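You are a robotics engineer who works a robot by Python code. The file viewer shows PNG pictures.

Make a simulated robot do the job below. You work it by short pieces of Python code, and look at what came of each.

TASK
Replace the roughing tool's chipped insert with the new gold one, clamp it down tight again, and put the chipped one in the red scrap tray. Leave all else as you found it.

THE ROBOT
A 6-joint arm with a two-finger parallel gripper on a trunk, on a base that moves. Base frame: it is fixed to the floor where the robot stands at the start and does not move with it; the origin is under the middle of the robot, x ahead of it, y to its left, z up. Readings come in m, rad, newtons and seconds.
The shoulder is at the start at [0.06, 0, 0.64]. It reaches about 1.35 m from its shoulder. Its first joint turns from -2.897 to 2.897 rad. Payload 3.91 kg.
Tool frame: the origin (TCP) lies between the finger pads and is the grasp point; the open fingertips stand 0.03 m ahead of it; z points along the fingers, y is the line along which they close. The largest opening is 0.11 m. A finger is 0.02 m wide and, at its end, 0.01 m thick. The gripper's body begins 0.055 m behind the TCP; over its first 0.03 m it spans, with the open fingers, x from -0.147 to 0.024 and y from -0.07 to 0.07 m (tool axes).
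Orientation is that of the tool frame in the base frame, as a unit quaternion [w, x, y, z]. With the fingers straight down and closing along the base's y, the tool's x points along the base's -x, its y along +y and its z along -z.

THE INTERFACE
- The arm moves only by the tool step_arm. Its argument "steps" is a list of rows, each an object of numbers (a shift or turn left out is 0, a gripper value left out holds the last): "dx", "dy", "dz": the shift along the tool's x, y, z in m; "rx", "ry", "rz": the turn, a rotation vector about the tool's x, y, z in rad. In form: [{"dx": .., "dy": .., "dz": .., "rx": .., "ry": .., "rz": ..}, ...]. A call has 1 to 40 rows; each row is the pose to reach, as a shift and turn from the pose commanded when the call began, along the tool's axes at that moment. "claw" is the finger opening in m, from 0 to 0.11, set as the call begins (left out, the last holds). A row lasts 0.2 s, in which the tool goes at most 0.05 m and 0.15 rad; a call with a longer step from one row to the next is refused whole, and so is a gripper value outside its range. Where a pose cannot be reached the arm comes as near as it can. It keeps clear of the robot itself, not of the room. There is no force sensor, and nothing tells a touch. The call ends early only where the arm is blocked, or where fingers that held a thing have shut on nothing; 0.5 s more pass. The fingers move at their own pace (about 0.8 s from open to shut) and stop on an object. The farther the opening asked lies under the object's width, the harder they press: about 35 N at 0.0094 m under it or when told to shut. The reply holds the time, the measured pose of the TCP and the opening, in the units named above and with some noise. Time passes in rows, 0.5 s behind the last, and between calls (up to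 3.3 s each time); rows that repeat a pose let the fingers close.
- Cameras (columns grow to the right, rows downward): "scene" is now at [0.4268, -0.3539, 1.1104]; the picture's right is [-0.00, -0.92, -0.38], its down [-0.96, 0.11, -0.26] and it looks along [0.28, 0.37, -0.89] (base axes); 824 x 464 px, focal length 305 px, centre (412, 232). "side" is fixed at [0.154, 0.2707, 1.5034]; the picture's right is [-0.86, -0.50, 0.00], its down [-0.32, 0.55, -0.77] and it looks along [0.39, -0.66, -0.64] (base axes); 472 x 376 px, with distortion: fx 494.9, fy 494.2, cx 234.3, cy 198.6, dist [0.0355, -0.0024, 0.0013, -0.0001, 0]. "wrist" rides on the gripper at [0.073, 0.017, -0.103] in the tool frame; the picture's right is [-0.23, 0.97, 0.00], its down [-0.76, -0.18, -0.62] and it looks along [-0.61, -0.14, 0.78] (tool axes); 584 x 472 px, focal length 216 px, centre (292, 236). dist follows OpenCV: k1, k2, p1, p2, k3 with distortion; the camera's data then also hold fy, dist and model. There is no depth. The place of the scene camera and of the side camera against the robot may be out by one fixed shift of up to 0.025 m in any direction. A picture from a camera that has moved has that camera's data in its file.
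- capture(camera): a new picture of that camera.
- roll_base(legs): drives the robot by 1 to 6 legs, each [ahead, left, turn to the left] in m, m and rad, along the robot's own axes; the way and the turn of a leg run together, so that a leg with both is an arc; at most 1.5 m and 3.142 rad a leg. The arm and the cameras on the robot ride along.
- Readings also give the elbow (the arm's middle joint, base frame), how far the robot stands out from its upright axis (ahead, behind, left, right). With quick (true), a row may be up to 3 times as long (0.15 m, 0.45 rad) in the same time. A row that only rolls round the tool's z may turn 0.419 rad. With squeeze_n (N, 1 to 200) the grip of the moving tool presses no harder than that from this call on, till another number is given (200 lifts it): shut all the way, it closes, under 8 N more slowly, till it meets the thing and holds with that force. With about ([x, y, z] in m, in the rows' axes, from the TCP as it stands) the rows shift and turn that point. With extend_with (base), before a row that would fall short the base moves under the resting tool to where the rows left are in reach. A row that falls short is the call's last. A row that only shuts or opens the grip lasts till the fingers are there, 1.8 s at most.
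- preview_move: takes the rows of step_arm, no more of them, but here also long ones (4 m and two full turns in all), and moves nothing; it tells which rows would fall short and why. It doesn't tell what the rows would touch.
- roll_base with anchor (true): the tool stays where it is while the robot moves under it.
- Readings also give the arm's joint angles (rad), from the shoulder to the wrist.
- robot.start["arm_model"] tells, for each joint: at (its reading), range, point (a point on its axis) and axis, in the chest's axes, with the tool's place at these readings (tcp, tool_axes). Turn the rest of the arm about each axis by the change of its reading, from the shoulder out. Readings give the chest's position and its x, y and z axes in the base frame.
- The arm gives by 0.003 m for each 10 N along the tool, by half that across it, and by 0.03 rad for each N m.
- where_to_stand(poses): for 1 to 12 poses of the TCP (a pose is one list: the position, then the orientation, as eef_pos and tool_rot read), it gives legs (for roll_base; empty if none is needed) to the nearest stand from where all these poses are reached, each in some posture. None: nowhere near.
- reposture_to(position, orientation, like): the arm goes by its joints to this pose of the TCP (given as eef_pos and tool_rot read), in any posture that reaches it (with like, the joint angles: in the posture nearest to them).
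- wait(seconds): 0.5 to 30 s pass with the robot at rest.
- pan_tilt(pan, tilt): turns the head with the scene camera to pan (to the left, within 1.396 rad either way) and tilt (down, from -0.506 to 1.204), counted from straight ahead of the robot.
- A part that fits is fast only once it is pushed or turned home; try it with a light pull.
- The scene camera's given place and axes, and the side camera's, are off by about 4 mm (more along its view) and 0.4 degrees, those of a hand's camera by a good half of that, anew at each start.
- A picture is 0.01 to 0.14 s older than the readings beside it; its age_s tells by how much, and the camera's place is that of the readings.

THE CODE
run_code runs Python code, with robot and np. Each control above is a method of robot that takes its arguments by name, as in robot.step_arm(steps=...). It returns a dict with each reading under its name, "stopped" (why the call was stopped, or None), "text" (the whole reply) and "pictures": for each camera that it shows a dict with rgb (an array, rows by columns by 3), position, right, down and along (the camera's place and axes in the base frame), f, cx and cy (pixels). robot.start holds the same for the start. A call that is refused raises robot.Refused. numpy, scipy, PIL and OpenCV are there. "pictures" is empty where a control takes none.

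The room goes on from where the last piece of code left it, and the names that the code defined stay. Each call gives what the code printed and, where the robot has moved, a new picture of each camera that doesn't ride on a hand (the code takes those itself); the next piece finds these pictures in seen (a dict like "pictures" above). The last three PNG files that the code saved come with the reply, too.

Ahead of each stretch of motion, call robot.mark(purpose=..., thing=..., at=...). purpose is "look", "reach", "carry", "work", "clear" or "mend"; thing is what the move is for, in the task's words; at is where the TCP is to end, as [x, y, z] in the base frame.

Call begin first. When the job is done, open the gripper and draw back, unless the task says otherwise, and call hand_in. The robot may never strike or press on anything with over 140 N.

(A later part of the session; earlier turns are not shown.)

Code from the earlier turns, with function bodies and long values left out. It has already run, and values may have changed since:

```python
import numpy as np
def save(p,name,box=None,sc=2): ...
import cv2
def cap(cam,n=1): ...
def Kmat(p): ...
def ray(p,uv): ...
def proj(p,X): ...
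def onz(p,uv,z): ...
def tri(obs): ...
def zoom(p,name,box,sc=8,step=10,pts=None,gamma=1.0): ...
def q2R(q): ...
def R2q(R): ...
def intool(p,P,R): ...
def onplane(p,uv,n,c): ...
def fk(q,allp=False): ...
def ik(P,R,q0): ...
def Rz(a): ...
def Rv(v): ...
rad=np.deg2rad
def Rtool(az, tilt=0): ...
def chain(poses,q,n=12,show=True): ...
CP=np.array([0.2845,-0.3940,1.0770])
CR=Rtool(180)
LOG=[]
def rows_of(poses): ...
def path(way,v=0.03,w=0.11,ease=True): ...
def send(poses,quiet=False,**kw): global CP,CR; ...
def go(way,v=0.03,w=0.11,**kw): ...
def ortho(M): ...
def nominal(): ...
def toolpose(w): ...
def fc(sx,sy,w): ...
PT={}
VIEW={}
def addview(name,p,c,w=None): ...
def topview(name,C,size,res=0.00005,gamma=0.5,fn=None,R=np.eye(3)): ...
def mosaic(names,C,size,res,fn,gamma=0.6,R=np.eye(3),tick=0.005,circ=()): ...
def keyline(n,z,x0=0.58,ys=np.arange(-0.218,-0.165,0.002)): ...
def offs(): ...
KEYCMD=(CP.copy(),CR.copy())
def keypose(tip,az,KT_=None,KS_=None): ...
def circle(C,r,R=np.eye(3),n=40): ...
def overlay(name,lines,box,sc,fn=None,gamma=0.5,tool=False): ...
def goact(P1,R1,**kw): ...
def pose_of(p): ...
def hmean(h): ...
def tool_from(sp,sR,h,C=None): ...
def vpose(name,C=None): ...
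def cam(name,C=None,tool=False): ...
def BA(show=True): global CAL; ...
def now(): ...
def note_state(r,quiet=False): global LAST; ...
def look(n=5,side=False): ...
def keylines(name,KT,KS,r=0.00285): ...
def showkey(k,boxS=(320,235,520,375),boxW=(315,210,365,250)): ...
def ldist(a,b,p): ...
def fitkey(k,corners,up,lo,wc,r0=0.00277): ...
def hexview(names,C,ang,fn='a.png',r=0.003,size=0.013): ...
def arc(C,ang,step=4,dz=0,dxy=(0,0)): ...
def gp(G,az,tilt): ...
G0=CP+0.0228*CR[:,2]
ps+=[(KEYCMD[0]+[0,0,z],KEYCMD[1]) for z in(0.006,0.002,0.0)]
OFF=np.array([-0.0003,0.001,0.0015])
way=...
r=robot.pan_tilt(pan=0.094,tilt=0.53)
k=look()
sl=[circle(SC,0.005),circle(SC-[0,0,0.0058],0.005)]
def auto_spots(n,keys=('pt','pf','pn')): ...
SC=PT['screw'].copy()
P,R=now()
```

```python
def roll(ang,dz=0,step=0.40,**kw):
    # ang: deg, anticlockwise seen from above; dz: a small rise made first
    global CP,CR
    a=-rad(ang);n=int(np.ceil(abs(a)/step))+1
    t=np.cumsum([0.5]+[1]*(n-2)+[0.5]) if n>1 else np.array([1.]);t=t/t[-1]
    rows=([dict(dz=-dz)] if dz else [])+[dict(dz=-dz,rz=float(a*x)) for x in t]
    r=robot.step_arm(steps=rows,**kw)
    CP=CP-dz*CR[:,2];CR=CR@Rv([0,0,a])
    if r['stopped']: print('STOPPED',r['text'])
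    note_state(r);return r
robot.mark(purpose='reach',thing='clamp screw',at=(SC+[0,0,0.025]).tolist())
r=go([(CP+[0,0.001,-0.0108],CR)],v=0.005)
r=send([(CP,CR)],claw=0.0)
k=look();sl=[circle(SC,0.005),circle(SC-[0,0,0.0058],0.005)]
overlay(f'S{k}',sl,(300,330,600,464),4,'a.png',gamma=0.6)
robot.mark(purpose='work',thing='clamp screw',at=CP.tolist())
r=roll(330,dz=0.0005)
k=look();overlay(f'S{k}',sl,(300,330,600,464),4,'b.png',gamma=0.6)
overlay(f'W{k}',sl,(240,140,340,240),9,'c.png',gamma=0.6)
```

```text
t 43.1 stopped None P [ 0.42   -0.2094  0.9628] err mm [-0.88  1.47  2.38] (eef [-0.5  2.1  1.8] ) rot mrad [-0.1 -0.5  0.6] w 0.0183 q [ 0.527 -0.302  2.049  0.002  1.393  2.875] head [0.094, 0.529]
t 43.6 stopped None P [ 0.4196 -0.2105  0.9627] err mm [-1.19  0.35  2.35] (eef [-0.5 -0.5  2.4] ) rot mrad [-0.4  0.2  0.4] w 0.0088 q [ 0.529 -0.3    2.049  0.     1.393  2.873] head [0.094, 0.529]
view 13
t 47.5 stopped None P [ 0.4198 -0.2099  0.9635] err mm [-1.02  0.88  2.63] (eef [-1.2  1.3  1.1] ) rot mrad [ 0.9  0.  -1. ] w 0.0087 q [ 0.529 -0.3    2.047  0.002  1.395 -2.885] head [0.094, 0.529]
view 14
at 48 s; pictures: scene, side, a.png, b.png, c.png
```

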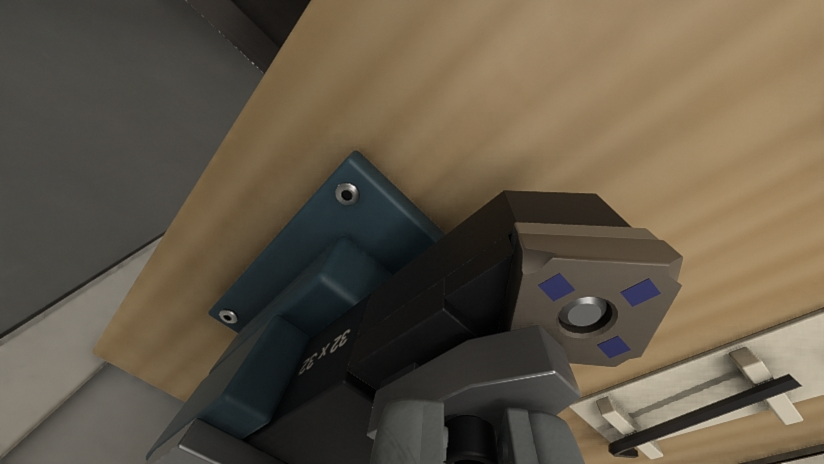

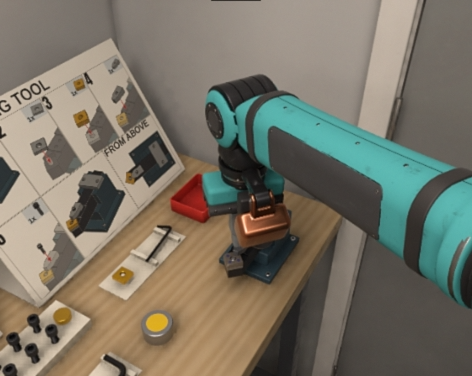

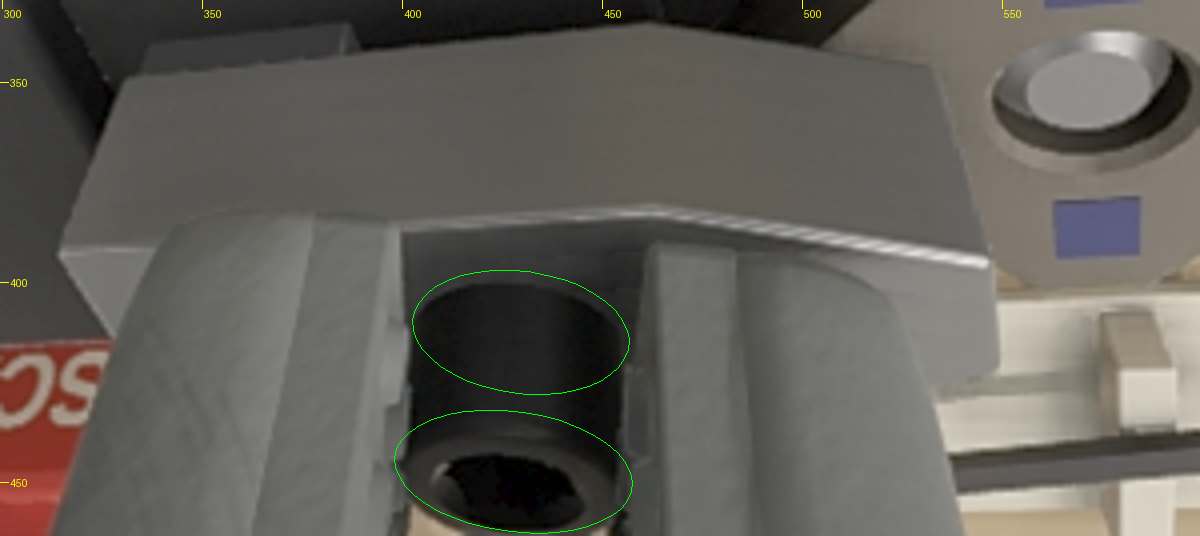

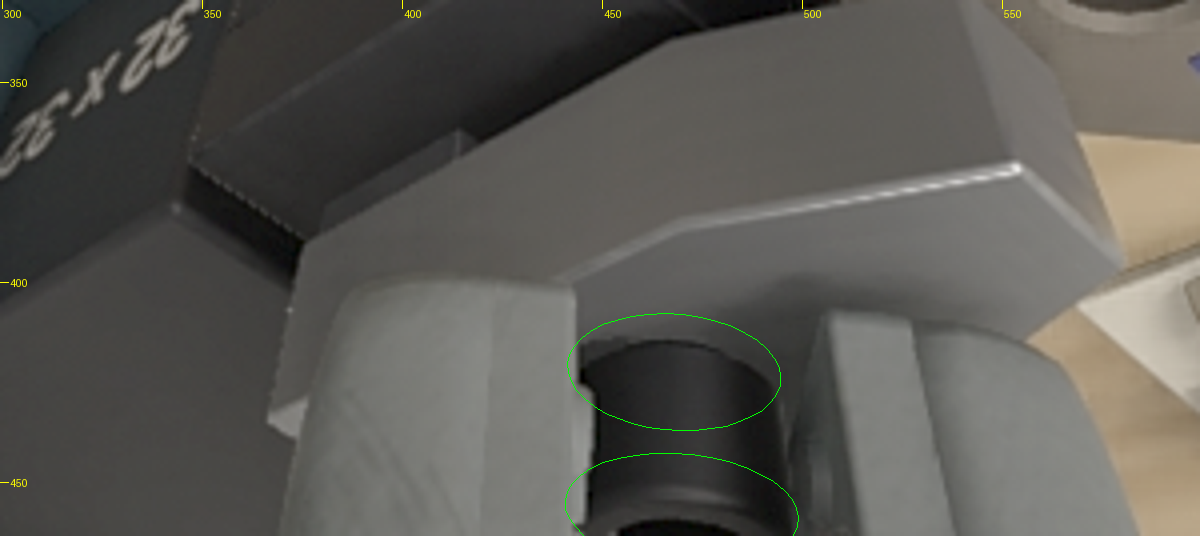

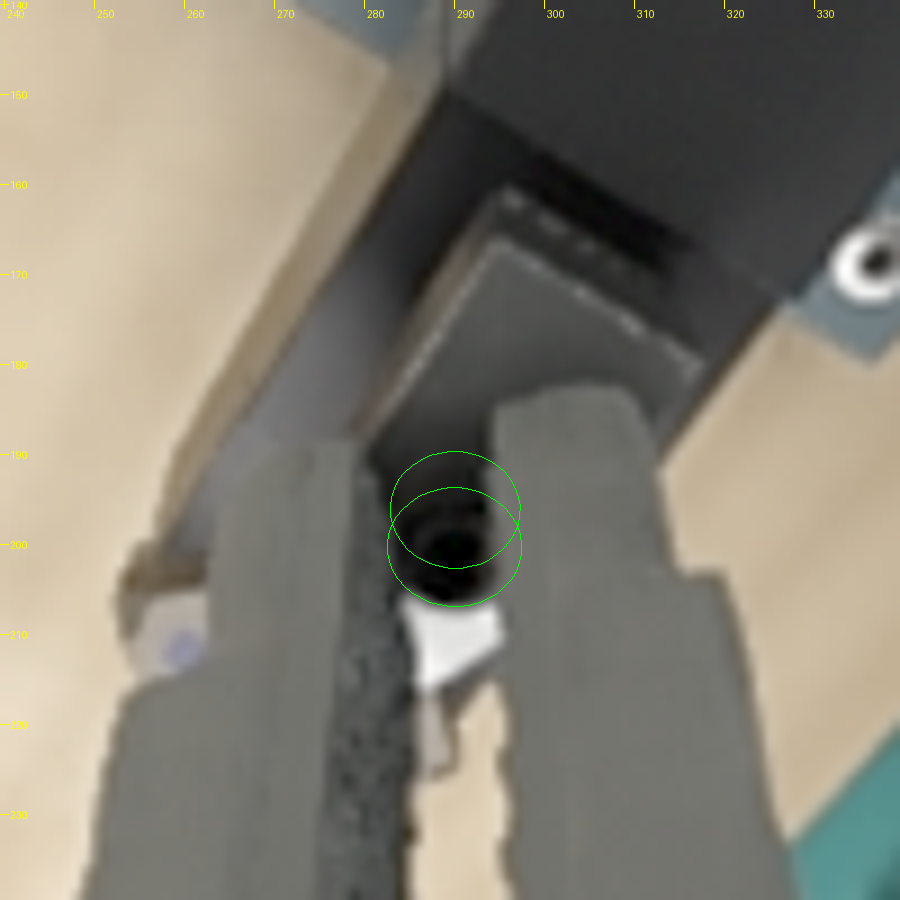

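```python
STROKES=[0.0008]
def unstroke(down):
    r=send([(CP,CR)],claw=0.014,quiet=True)
    r=roll(-330,dz=down)
    r=send([(CP,CR)],claw=0.0);z0=now()[0][2]
    r=roll(330,dz=0.0035);z1=now()[0][2]
    STROKES.append(z1-z0);print('  rise',round((z1-z0)*1e3,2));return z1-z0
d=unstroke(0.0002)
if d<0.0014: d=unstroke(-0.0026)
k=look();h=0.0002+0.0009*len(STROKES);sl=[circle(SC+[0,0,h],0.005),circle(SC+[0,0,h-0.0058],0.005)]
overlay(f'S{k}',sl,(300,330,600,464),4,'b.png',gamma=0.6)
```

```text
t 52.1 stopped None P [ 0.4206 -0.2102  0.9624] err mm [-0.27  0.57  1.3 ] (eef [0.7 0.4 1.3] ) rot mrad [-5.6 -0.7  0.7] w 0.0137 q [ 0.527 -0.3    2.049 -0.003  1.389  2.876] head [0.094, 0.529]
t 52.7 stopped None P [ 0.4205 -0.2106  0.9622] err mm [-0.29  0.2   1.15] (eef [0.7 0.  1. ] ) rot mrad [-5.4  0.4  1.2] w 0.0084 q [ 0.527 -0.3    2.049 -0.003  1.389  2.876] head [0.094, 0.529]
t 56.7 stopped None P [ 0.4203 -0.2105  0.9634] err mm [-0.5   0.28 -1.24] (eef [ 0.2 -0.1 -2.5] ) rot mrad [-2.5 -3.4  5.3] w 0.0084 q [ 0.529 -0.302  2.049  0.     1.389 -2.892] head [0.094, 0.529]
  rise 1.11
t 61.3 stopped None P [ 0.4199 -0.21    0.9638] err mm [-0.97  0.85  1.83] (eef [-0.6  2.   1.6] ) rot mrad [ 1.8 -1.6 -6.5] w 0.0144 q [ 0.531 -0.3    2.047  0.003  1.395  2.878] head [0.094, 0.529]
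t 61.8 stopped None P [ 0.4197 -0.2105  0.9638] err mm [-1.17  0.32  1.78] (eef [-1.7  1.2  1.6] ) rot mrad [ 1.8 -0.6  1. ] w 0.0086 q [ 0.531 -0.3    2.047  0.003  1.395  2.871] head [0.094, 0.529]
t 65.8 stopped None P [ 0.4198 -0.21    0.9648] err mm [-1.01  0.81 -0.67] (eef [-0.7  0.2 -1. ] ) rot mrad [ 1.   0.1 -0.3] w 0.0086 q [ 0.529 -0.3    2.046  0.002  1.396 -2.887] head [0.094, 0.529]
  rise 1.04
view 15
at 66 s; pictures: scene, side, b.png
```

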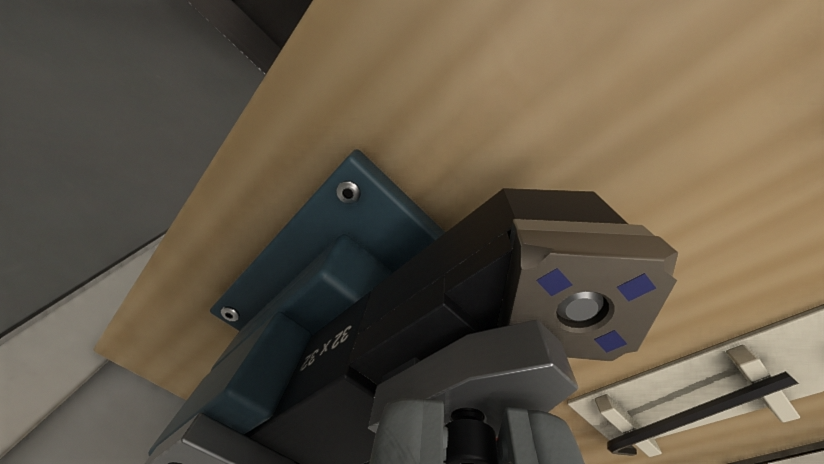

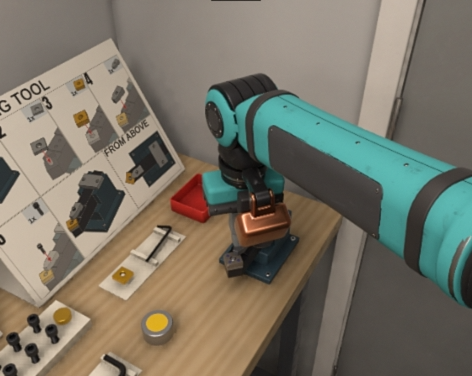

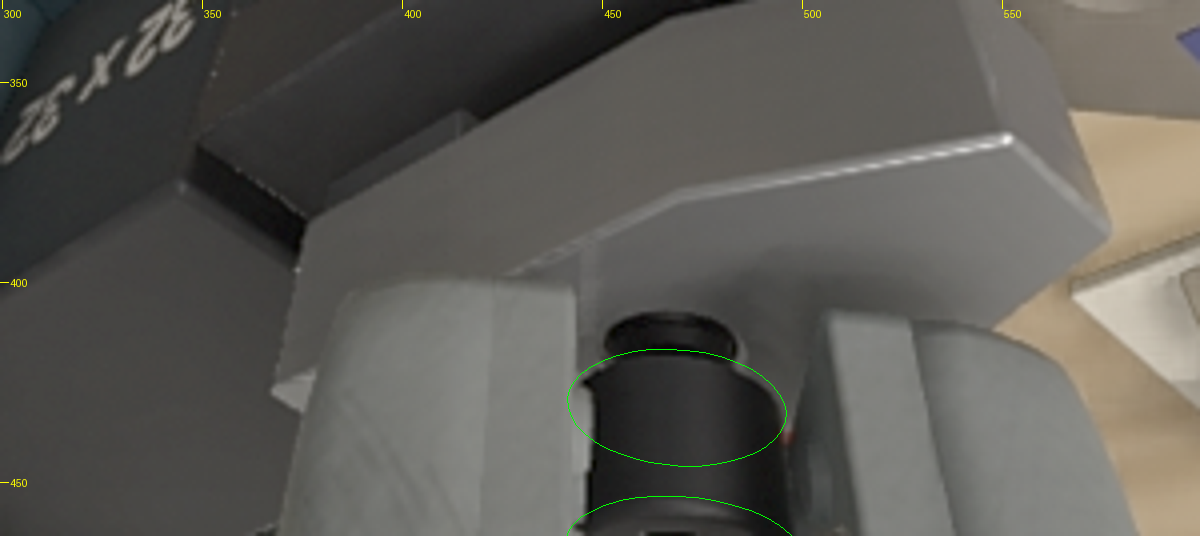

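```python
def unstroke(down,up=0.0042):
    r=send([(CP,CR)],claw=0.014,quiet=True)
    r=roll(-330,dz=down)
    r=send([(CP,CR)],claw=0.0,quiet=True);z0=now()[0][2]
    r=roll(330,dz=up);z1=now()[0][2]
    STROKES.append(z1-z0);print('  rise',round((z1-z0)*1e3,2));return z1-z0
d=unstroke(-0.0026)
for i in range(2):
    if not 0.0006<d<0.0016: break
    d=unstroke(-0.0033)
k=look();h=0.0002+0.000917*len(STROKES);sl=[circle(SC+[0,0,h],0.005),circle(SC+[0,0,h-0.0058],0.005)]
overlay(f'S{k}',sl,(300,300,600,464),4,'b.png',gamma=0.6)
```

```text
t 70.4 stopped None P [ 0.4204 -0.2097  0.9642] err mm [-0.45  1.08  1.27] (eef [-0.   1.   0.7] ) rot mrad [-5.4 -2.  -1.2] w 0.0135 q [ 0.525 -0.302  2.047 -0.003  1.391  2.878] head [0.094, 0.529]
t 75.0 stopped None P [ 0.4203 -0.2103  0.9653] err mm [-0.57  0.52 -1.8 ] (eef [-0.2  0.8 -1.4] ) rot mrad [-2.7  0.8  1.6] w 0.0083 q [ 0.527 -0.302  2.044 -0.002  1.396 -2.887] head [0.094, 0.529]
  rise 1.07
t 79.6 stopped None P [ 0.4201 -0.2091  0.9651] err mm [-0.69  1.7   1.27] (eef [0.7 1.6 2.4] ) rot mrad [ 0.8 -0.3 -3.1] w 0.0143 q [ 0.527 -0.302  2.046  0.002  1.398  2.878] head [0.094, 0.529]
t 84.1 stopped None P [ 0.4201 -0.2102  0.9662] err mm [-0.75  0.65 -1.83] (eef [-0.5  1.4 -3.4] ) rot mrad [1.3 3.8 0.5] w 0.0087 q [ 0.529 -0.3    2.042  0.     1.403 -2.885] head [0.094, 0.529]
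  rise 1.15
t 89.0 stopped None P [ 0.4201 -0.2102  0.9663] err mm [-0.78  0.57  1.59] (eef [0.6 1.  1.8] ) rot mrad [ 0.6 -0.7 -3.6] w 0.0136 q [ 0.529 -0.3    2.042  0.002  1.4    2.876] head [0.094, 0.529]
t 93.6 stopped None P [ 0.4204 -0.2092  0.9708] err mm [-0.48  1.6   1.93] (eef [-0.1  1.6  1.6] ) rot mrad [ 0.1  0.6 -2.7] w 0.0088 q [ 0.527 -0.302  2.035  0.002  1.408 -2.882] head [0.094, 0.529]
  rise 4.49
view 16
at 94 s; pictures: scene, side, b.png
```

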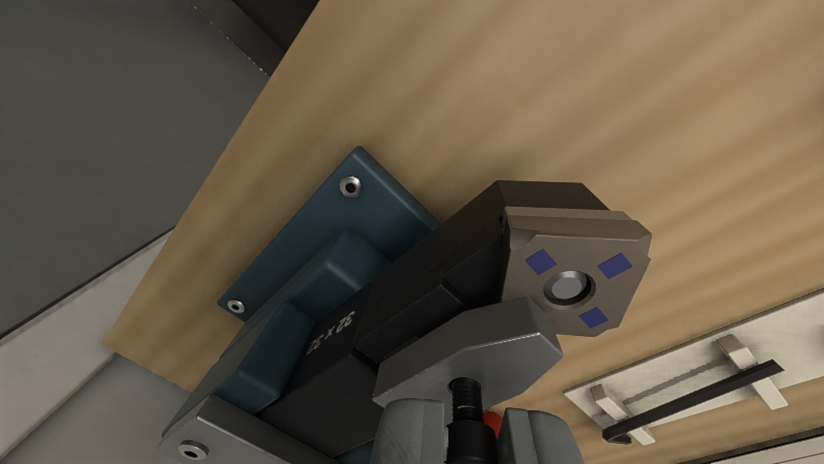

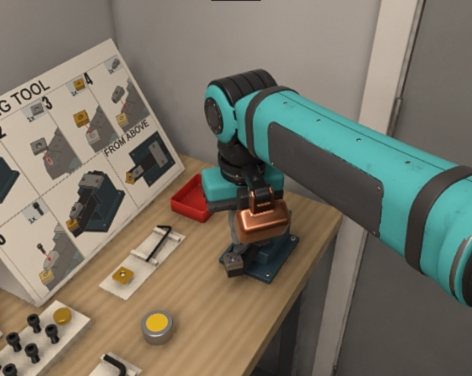

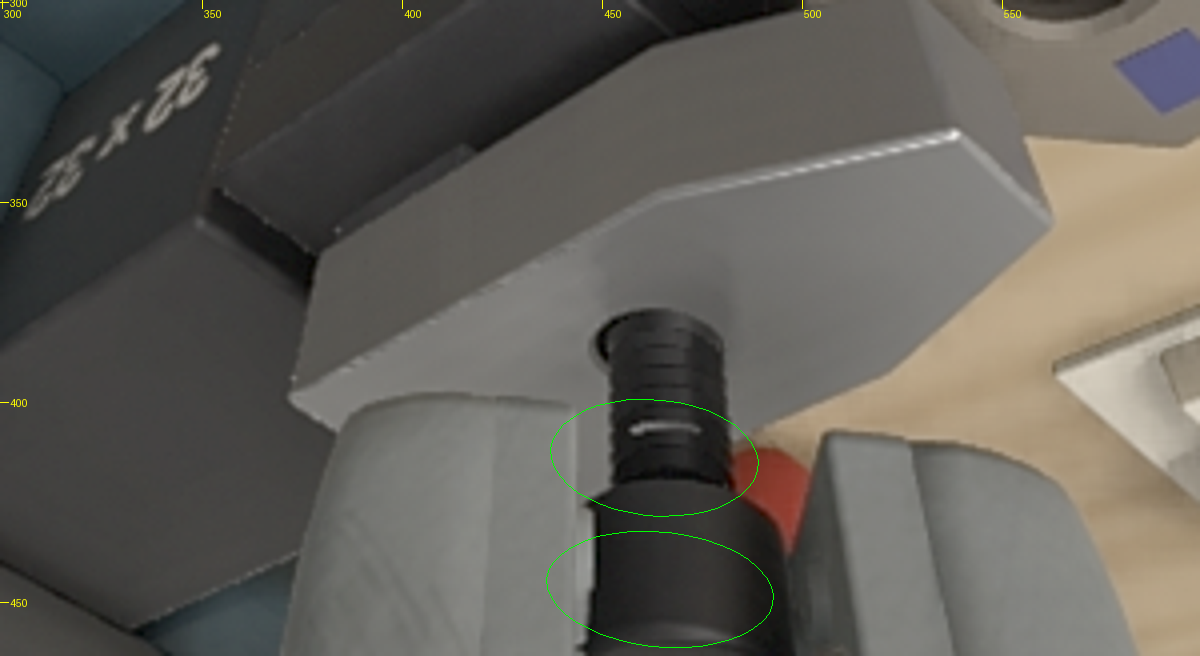

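```python
robot.mark(purpose='clear',thing='clamp screw',at=(CP+[0,0,-0.003]).tolist())
r=go([(CP+[0,-0.0006,-0.003],CR)],v=0.004)
r=send([(CP,CR)],claw=0.03)
CLG=np.array([0.4205,-0.2165,0.9230+0.03])
robot.mark(purpose='reach',thing='clamp',at=CLG.tolist())
OFF=np.array([-0.0006,0.0008,0.002])
r=go([(CLG-OFF+[0,0.002,0.011],Rtool(272)),(CLG-OFF,Rtool(270))],v=0.006)
k=look();sl=[circle(SC+[0,0,0.0055],0.005),circle(SC+[0,0,-0.0003],0.005)]
overlay(f'S{k}',sl,(0,0,824,464),2,'a.png',gamma=0.6);overlay(f'W{k}',sl,(220,100,370,260),7,'b.png',gamma=0.7)
```

```text
t 94.4 stopped None P [ 0.4201 -0.2103  0.968 ] err mm [-0.72  1.16  2.08] (eef [1.4 1.9 0.1] ) rot mrad [ 0.4  1.6 -3.7] w 0.0088 q [ 0.529 -0.3    2.039  0.     1.403 -2.883] head [0.094, 0.529]
t 95.0 stopped None P [ 0.4204 -0.2099  0.9679] err mm [-0.44  1.57  2.03] (eef [1.7 2.3 0. ] ) rot mrad [ 0.6  2.7 -3.6] w 0.0294 q [ 0.529 -0.3    2.039  0.     1.405 -2.882] head [0.094, 0.529]
t 97.7 stopped None P [ 0.4198 -0.2156  0.9529] err mm [-1.26  1.7   1.94] (eef [0.  1.2 3. ] ) rot mrad [2.  1.9 1.9] w 0.0294 q [ 0.543 -0.293  2.061  0.002  1.375 -2.115] head [0.094, 0.529]
view 17
at 98 s; pictures: scene, side, a.png, b.png
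```

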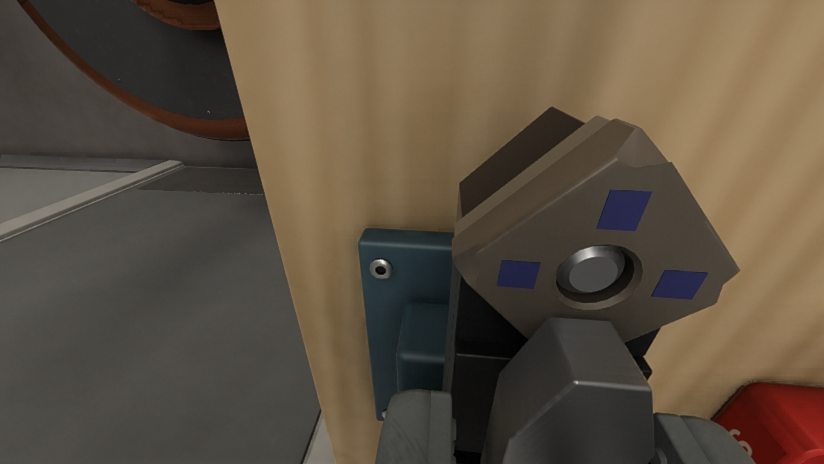

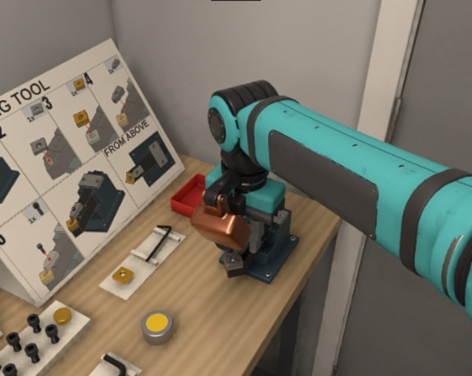

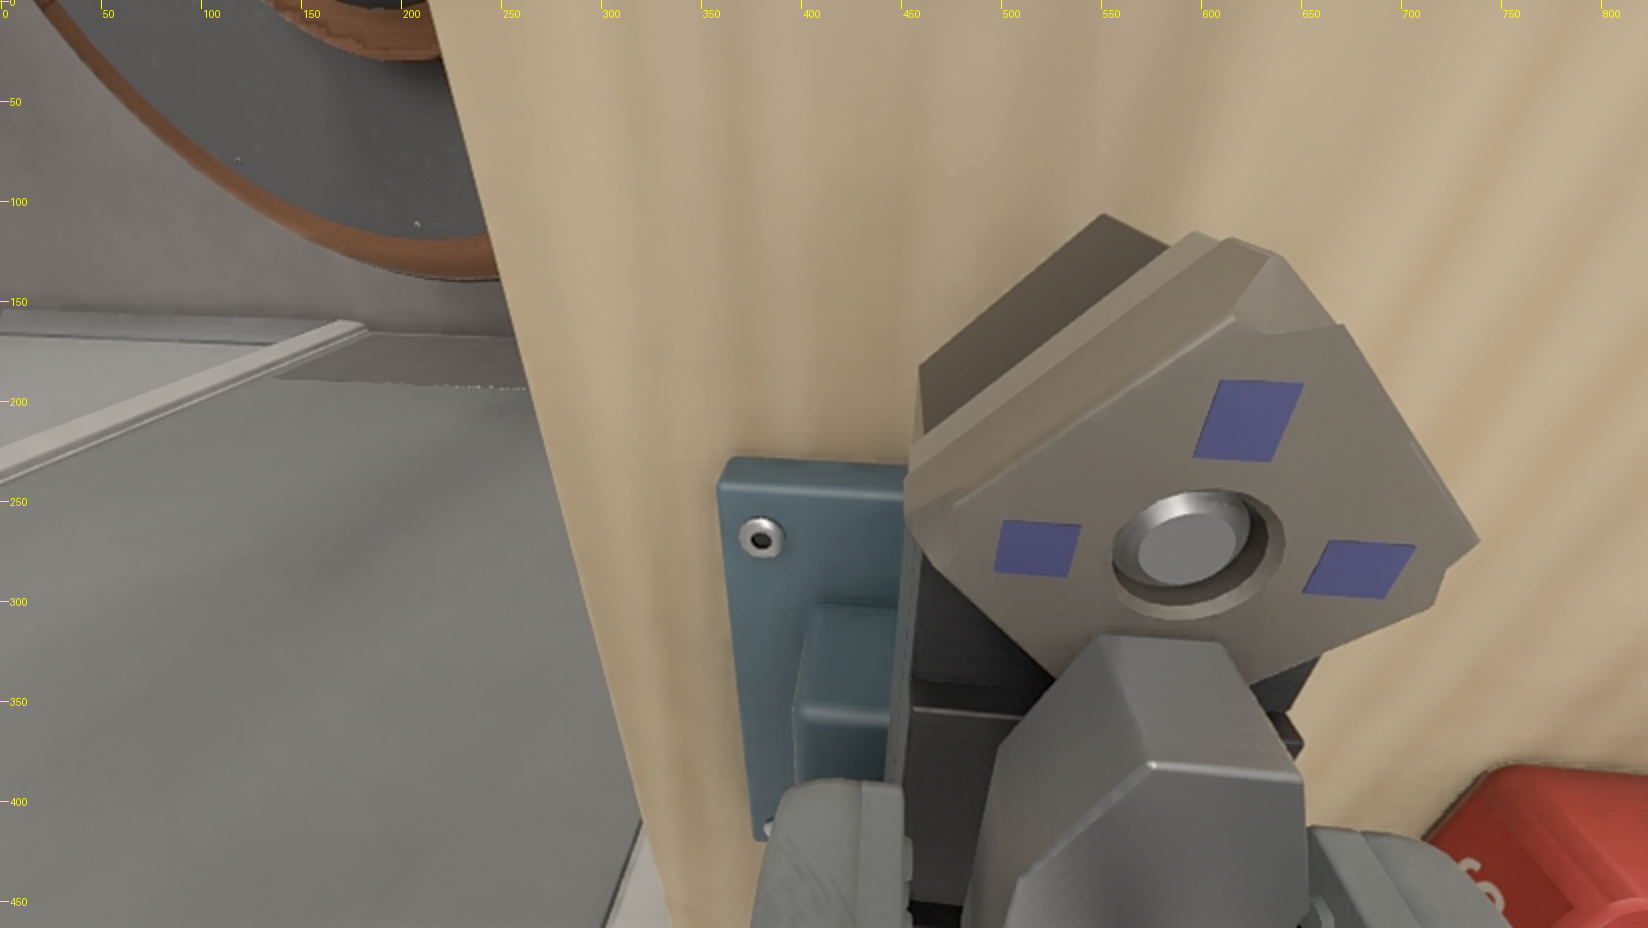

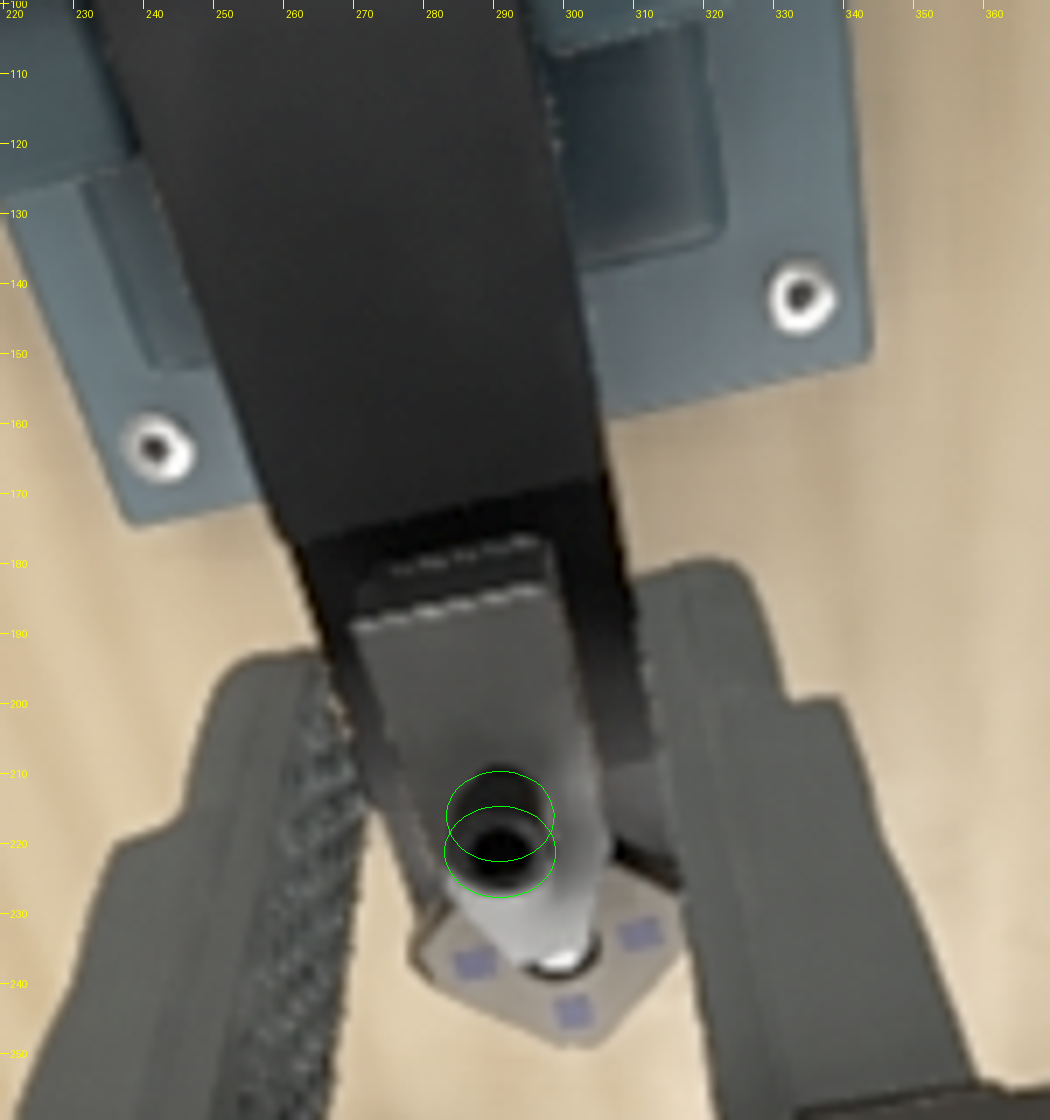

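```python
r=send([(CP+[0.0006,0,0],CR)]*2,claw=0.0)
CLACT=now();CLCMD=(CP.copy(),CR.copy());kc0=look()
robot.mark(purpose='carry',thing='clamp',at=[0.5,-0.17,0.89])
r=go([(CP+[0,0,0.005],CR)],v=0.004)
if (now()[0]-CP)[2]>-0.0005: r=go([(CP+[0,0,0.006],CR)],v=0.004)
k=look();dzz=now()[0][2]-CLACT[0][2];print(dzz)
sl=[circle(SC+[0,0,dzz],0.005),circle(SC+[0,0,dzz-0.0058],0.005)]
overlay(f'S{k}',sl,(0,0,824,464),2,'a.png',gamma=0.6);overlay(f'W{k}',sl,(220,100,370,260),7,'b.png',gamma=0.6)
```

```text
t 98.5 stopped None P [ 0.421  -0.2158  0.9529] err mm [-0.73  1.5   1.89] (eef [0.5 0.4 2.6] ) rot mrad [2.5 4.4 1.3] w 0.0175 q [ 0.541 -0.29   2.058  0.002  1.377 -2.114] head [0.094, 0.529]
view 18
t 99.3 stopped None P [ 0.4208 -0.2154  0.9577] err mm [-0.89  1.9   1.73] (eef [-0.8  2.1  2. ] ) rot mrad [2.1 2.9 1.7] w 0.0175 q [ 0.541 -0.291  2.051  0.002  1.384 -2.114] head [0.094, 0.529]
t 100.0 stopped None P [ 0.4208 -0.2159  0.9633] err mm [-0.89  1.4   1.31] (eef [-0.1  1.9  1.3] ) rot mrad [2.4 3.1 1.7] w 0.0175 q [ 0.541 -0.293  2.042  0.002  1.395 -2.115] head [0.094, 0.529]
view 19
0.010417586443694726
at 100 s; pictures: scene, side, a.png, b.png
```

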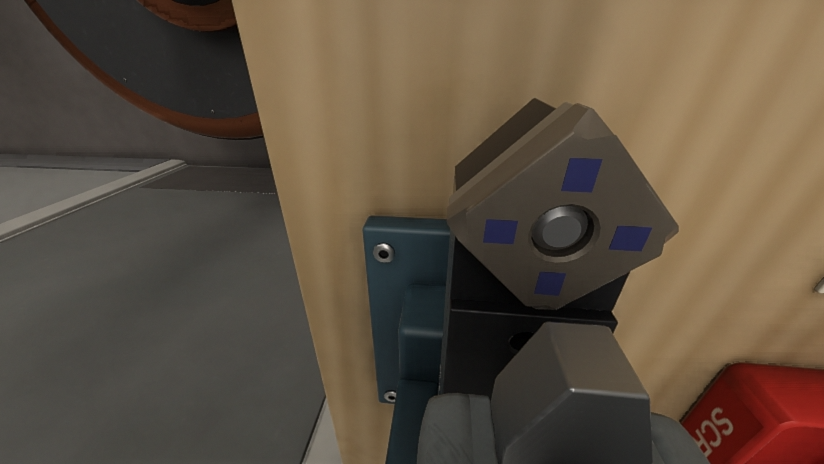

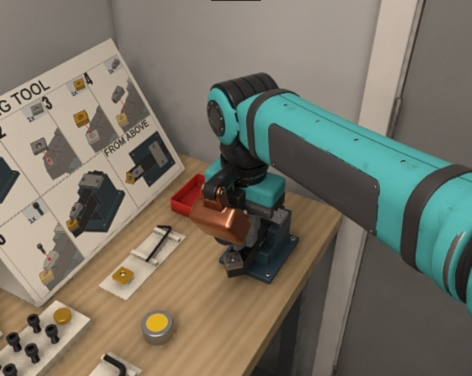

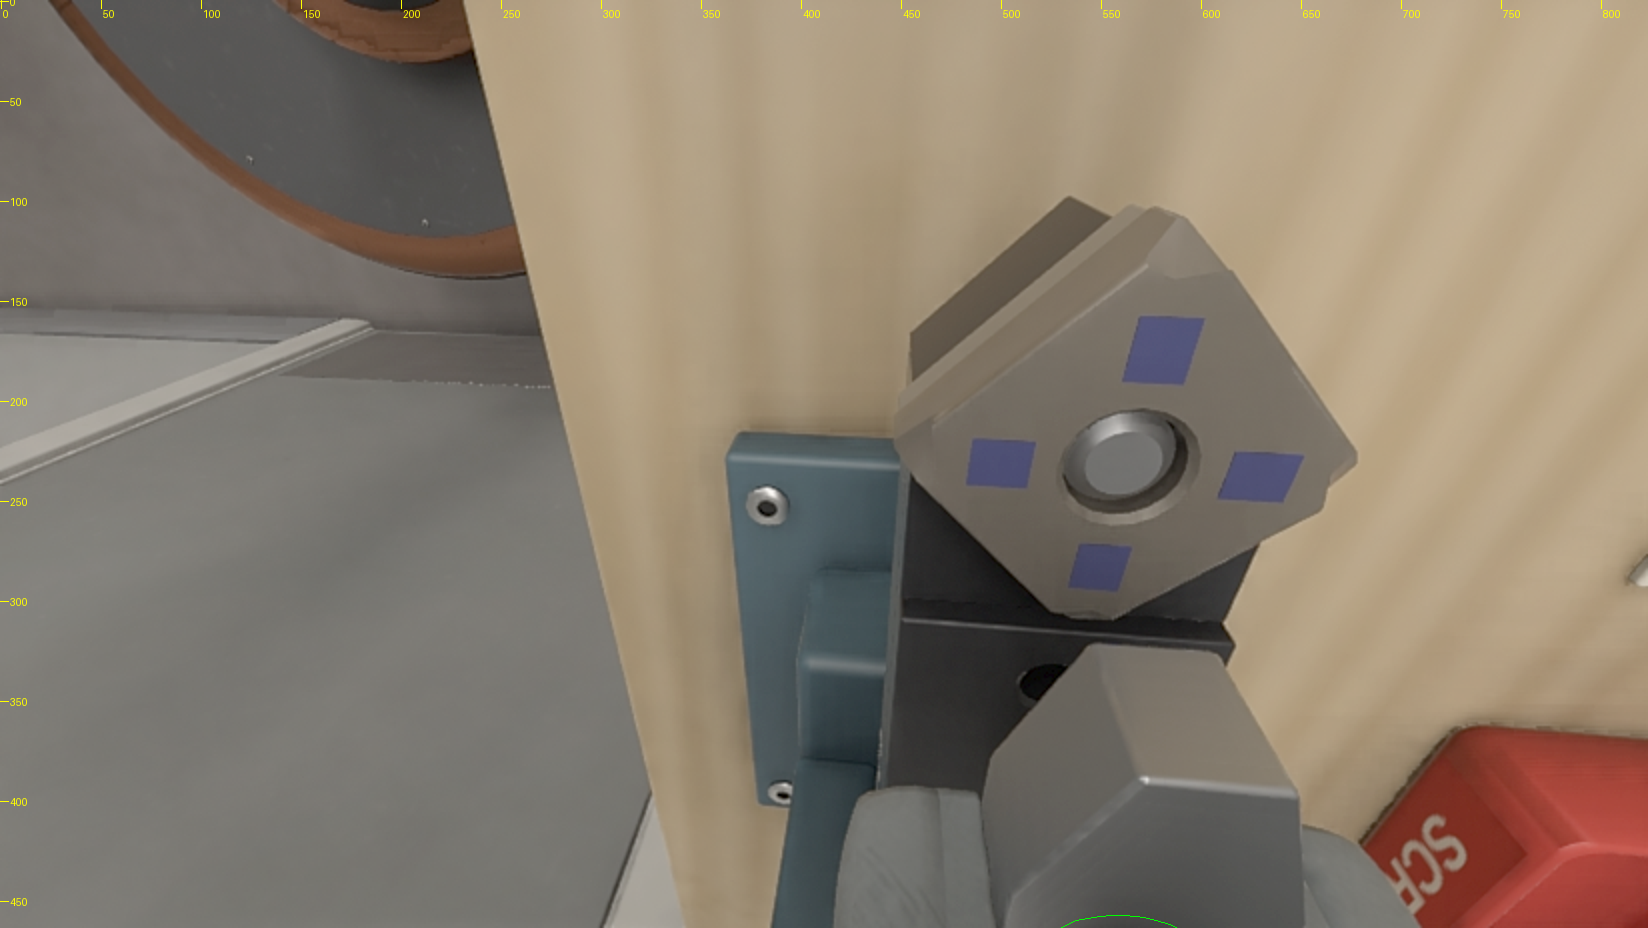

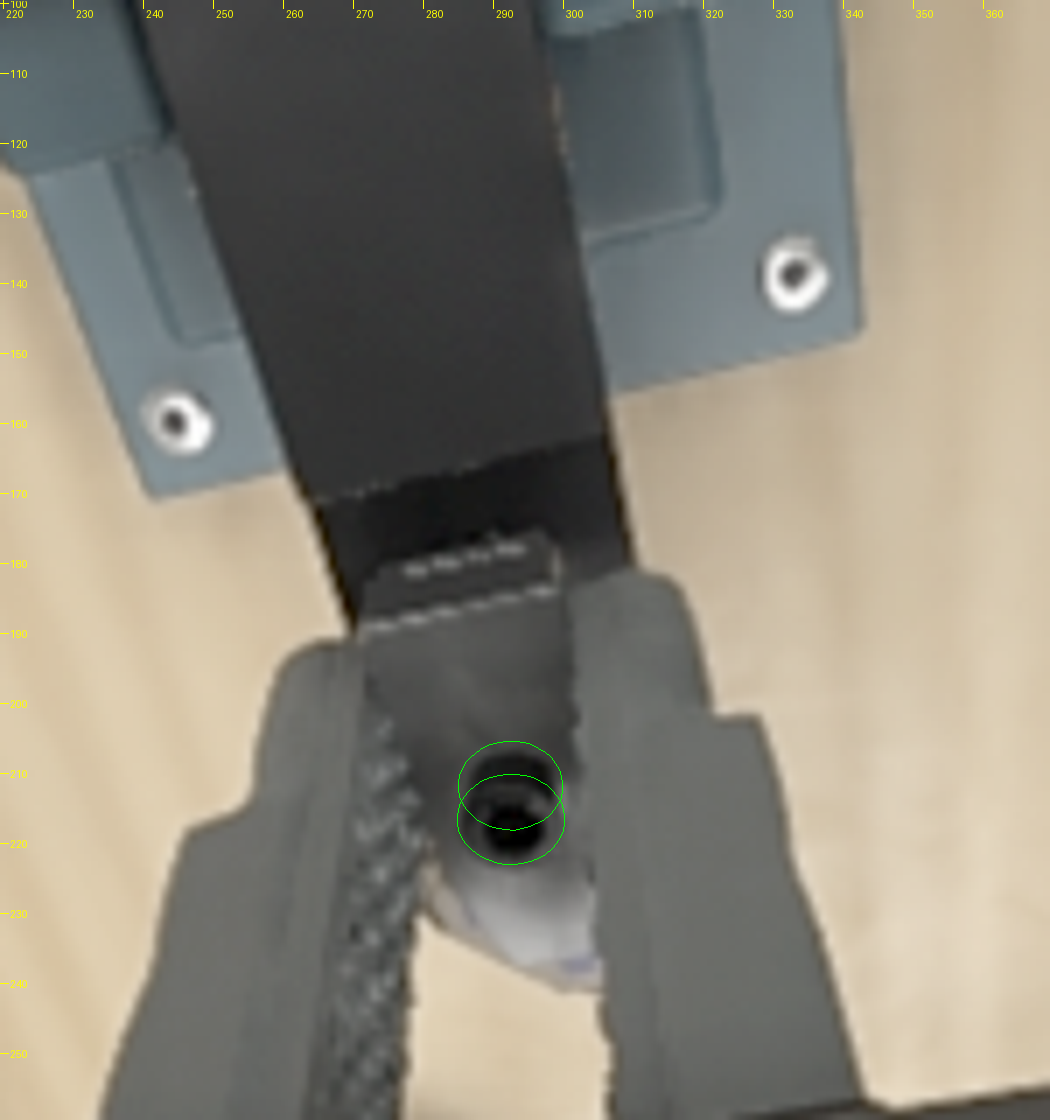

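```python
RP=Rv([-rad(9),0,0])@Rtool(270)
PK=np.array([0.507,-0.185,0.850+0.0355])
OFF=np.array([-0.0008,0.0012,0.002])
robot.mark(purpose='carry',thing='clamp',at=PK.tolist())
ps=path([(CP+[0.002,0,0.010],CR),((0.465,-0.205,0.975),Rv([-rad(3),0,0])@CR),((0.503,-0.19,0.945),RP),(PK-OFF+[0,0,0.012],RP)],v=0.022)
ps+=[(PK-OFF+[0,0,z],RP) for z in(0.008,0.005,0.003,0.0015,0.0,-0.0005)]
r=send(ps)
k=look(side=True)
overlay(f'S{k}',[],(0,0,824,464),2,'a.png',gamma=0.6);overlay(f'W{k}',[],(220,100,470,290),5,'b.png',gamma=0.6)
```

```text
t 103.3 stopped None P [ 0.5073 -0.1846  0.8865] err mm [-0.5   1.57  3.48] (eef [0.1 0.9 3.1] ) rot mrad [ 0.9 -1.4 -1.9] w 0.0175 q [ 0.332 -0.18   2.094 -0.159  1.176 -1.843] head [0.094, 0.529]
view 20
at 103 s; pictures: scene, side, a.png, b.png
```

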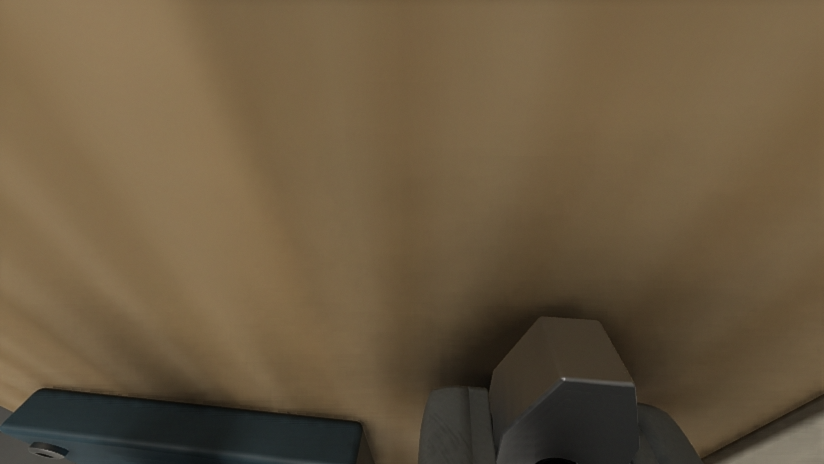

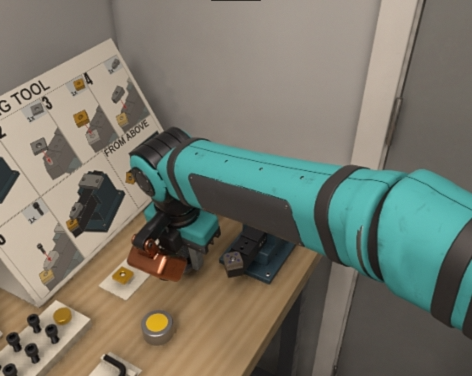

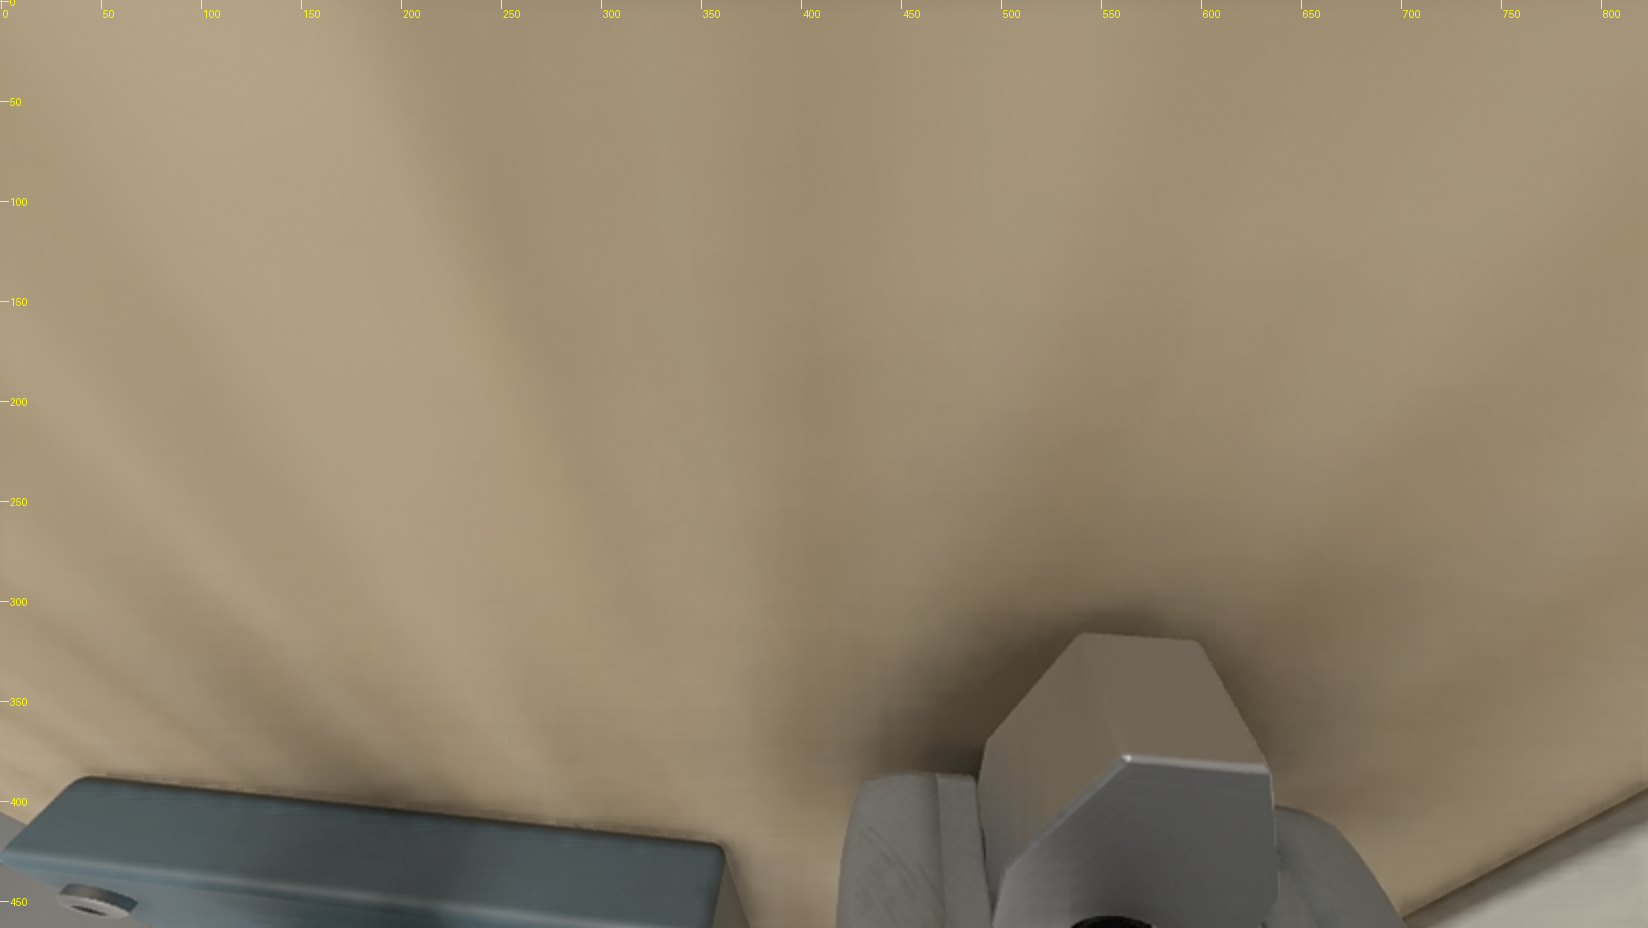

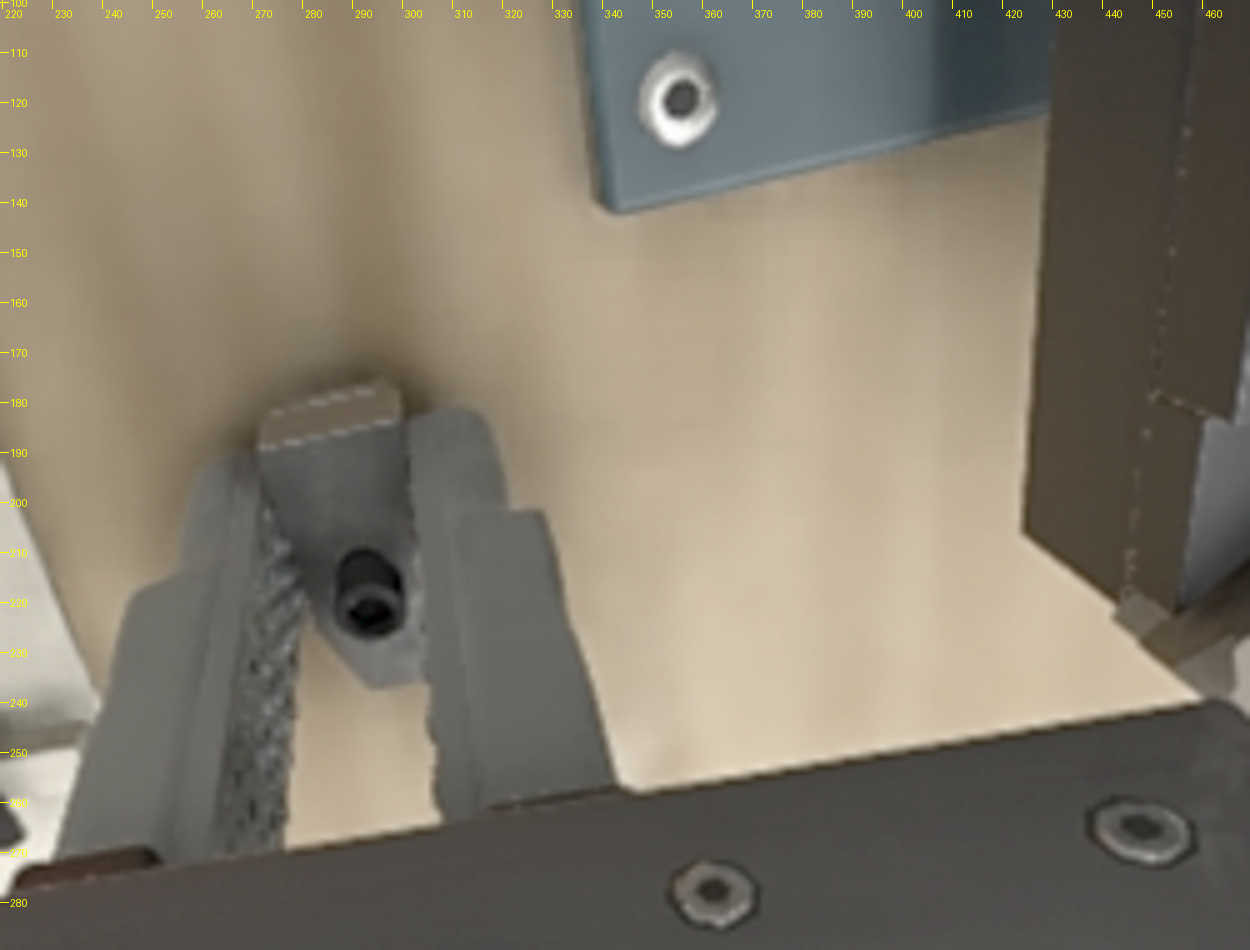

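```python
PKACT=now();PKCMD=(CP.copy(),CR.copy())
robot.mark(purpose='clear',thing='clamp',at=(CP+[0,0,0.04]).tolist())
r=send([(CP,CR)],claw=0.036)
k=look()
overlay(f'S{k}',[],(0,0,824,464),2,'a.png',gamma=0.6);overlay(f'W{k}',[],(220,100,470,290),5,'b.png',gamma=0.6)
for uv in[(451.5,299.5),(451.3,309.7),(611,310.5),(617,323)]: print(onplane(cam('S19'),uv,(1,0,0),0.4045 if uv[0]<500 else 0.4365))
mosaic(['S19','S12'],(0.4205,-0.1827,0.9213),0.05,0.00007,'c.png')
```

```text
t 103.9 stopped None P [ 0.5072 -0.185   0.8843] err mm [-0.61  1.17  1.28] (eef [0.6 0.7 1.5] ) rot mrad [ 0.8 -0.5 -2. ] w 0.0364 q [ 0.332 -0.178  2.096 -0.159  1.173 -1.843] head [0.094, 0.529]
view 21
[ 0.4045 -0.1956  0.9233]
[ 0.4045 -0.1963  0.925 ]
[ 0.4365 -0.2029  0.9151]
[ 0.4365 -0.2034  0.9179]
at 104 s; pictures: scene, side, a.png, b.png, c.png
```

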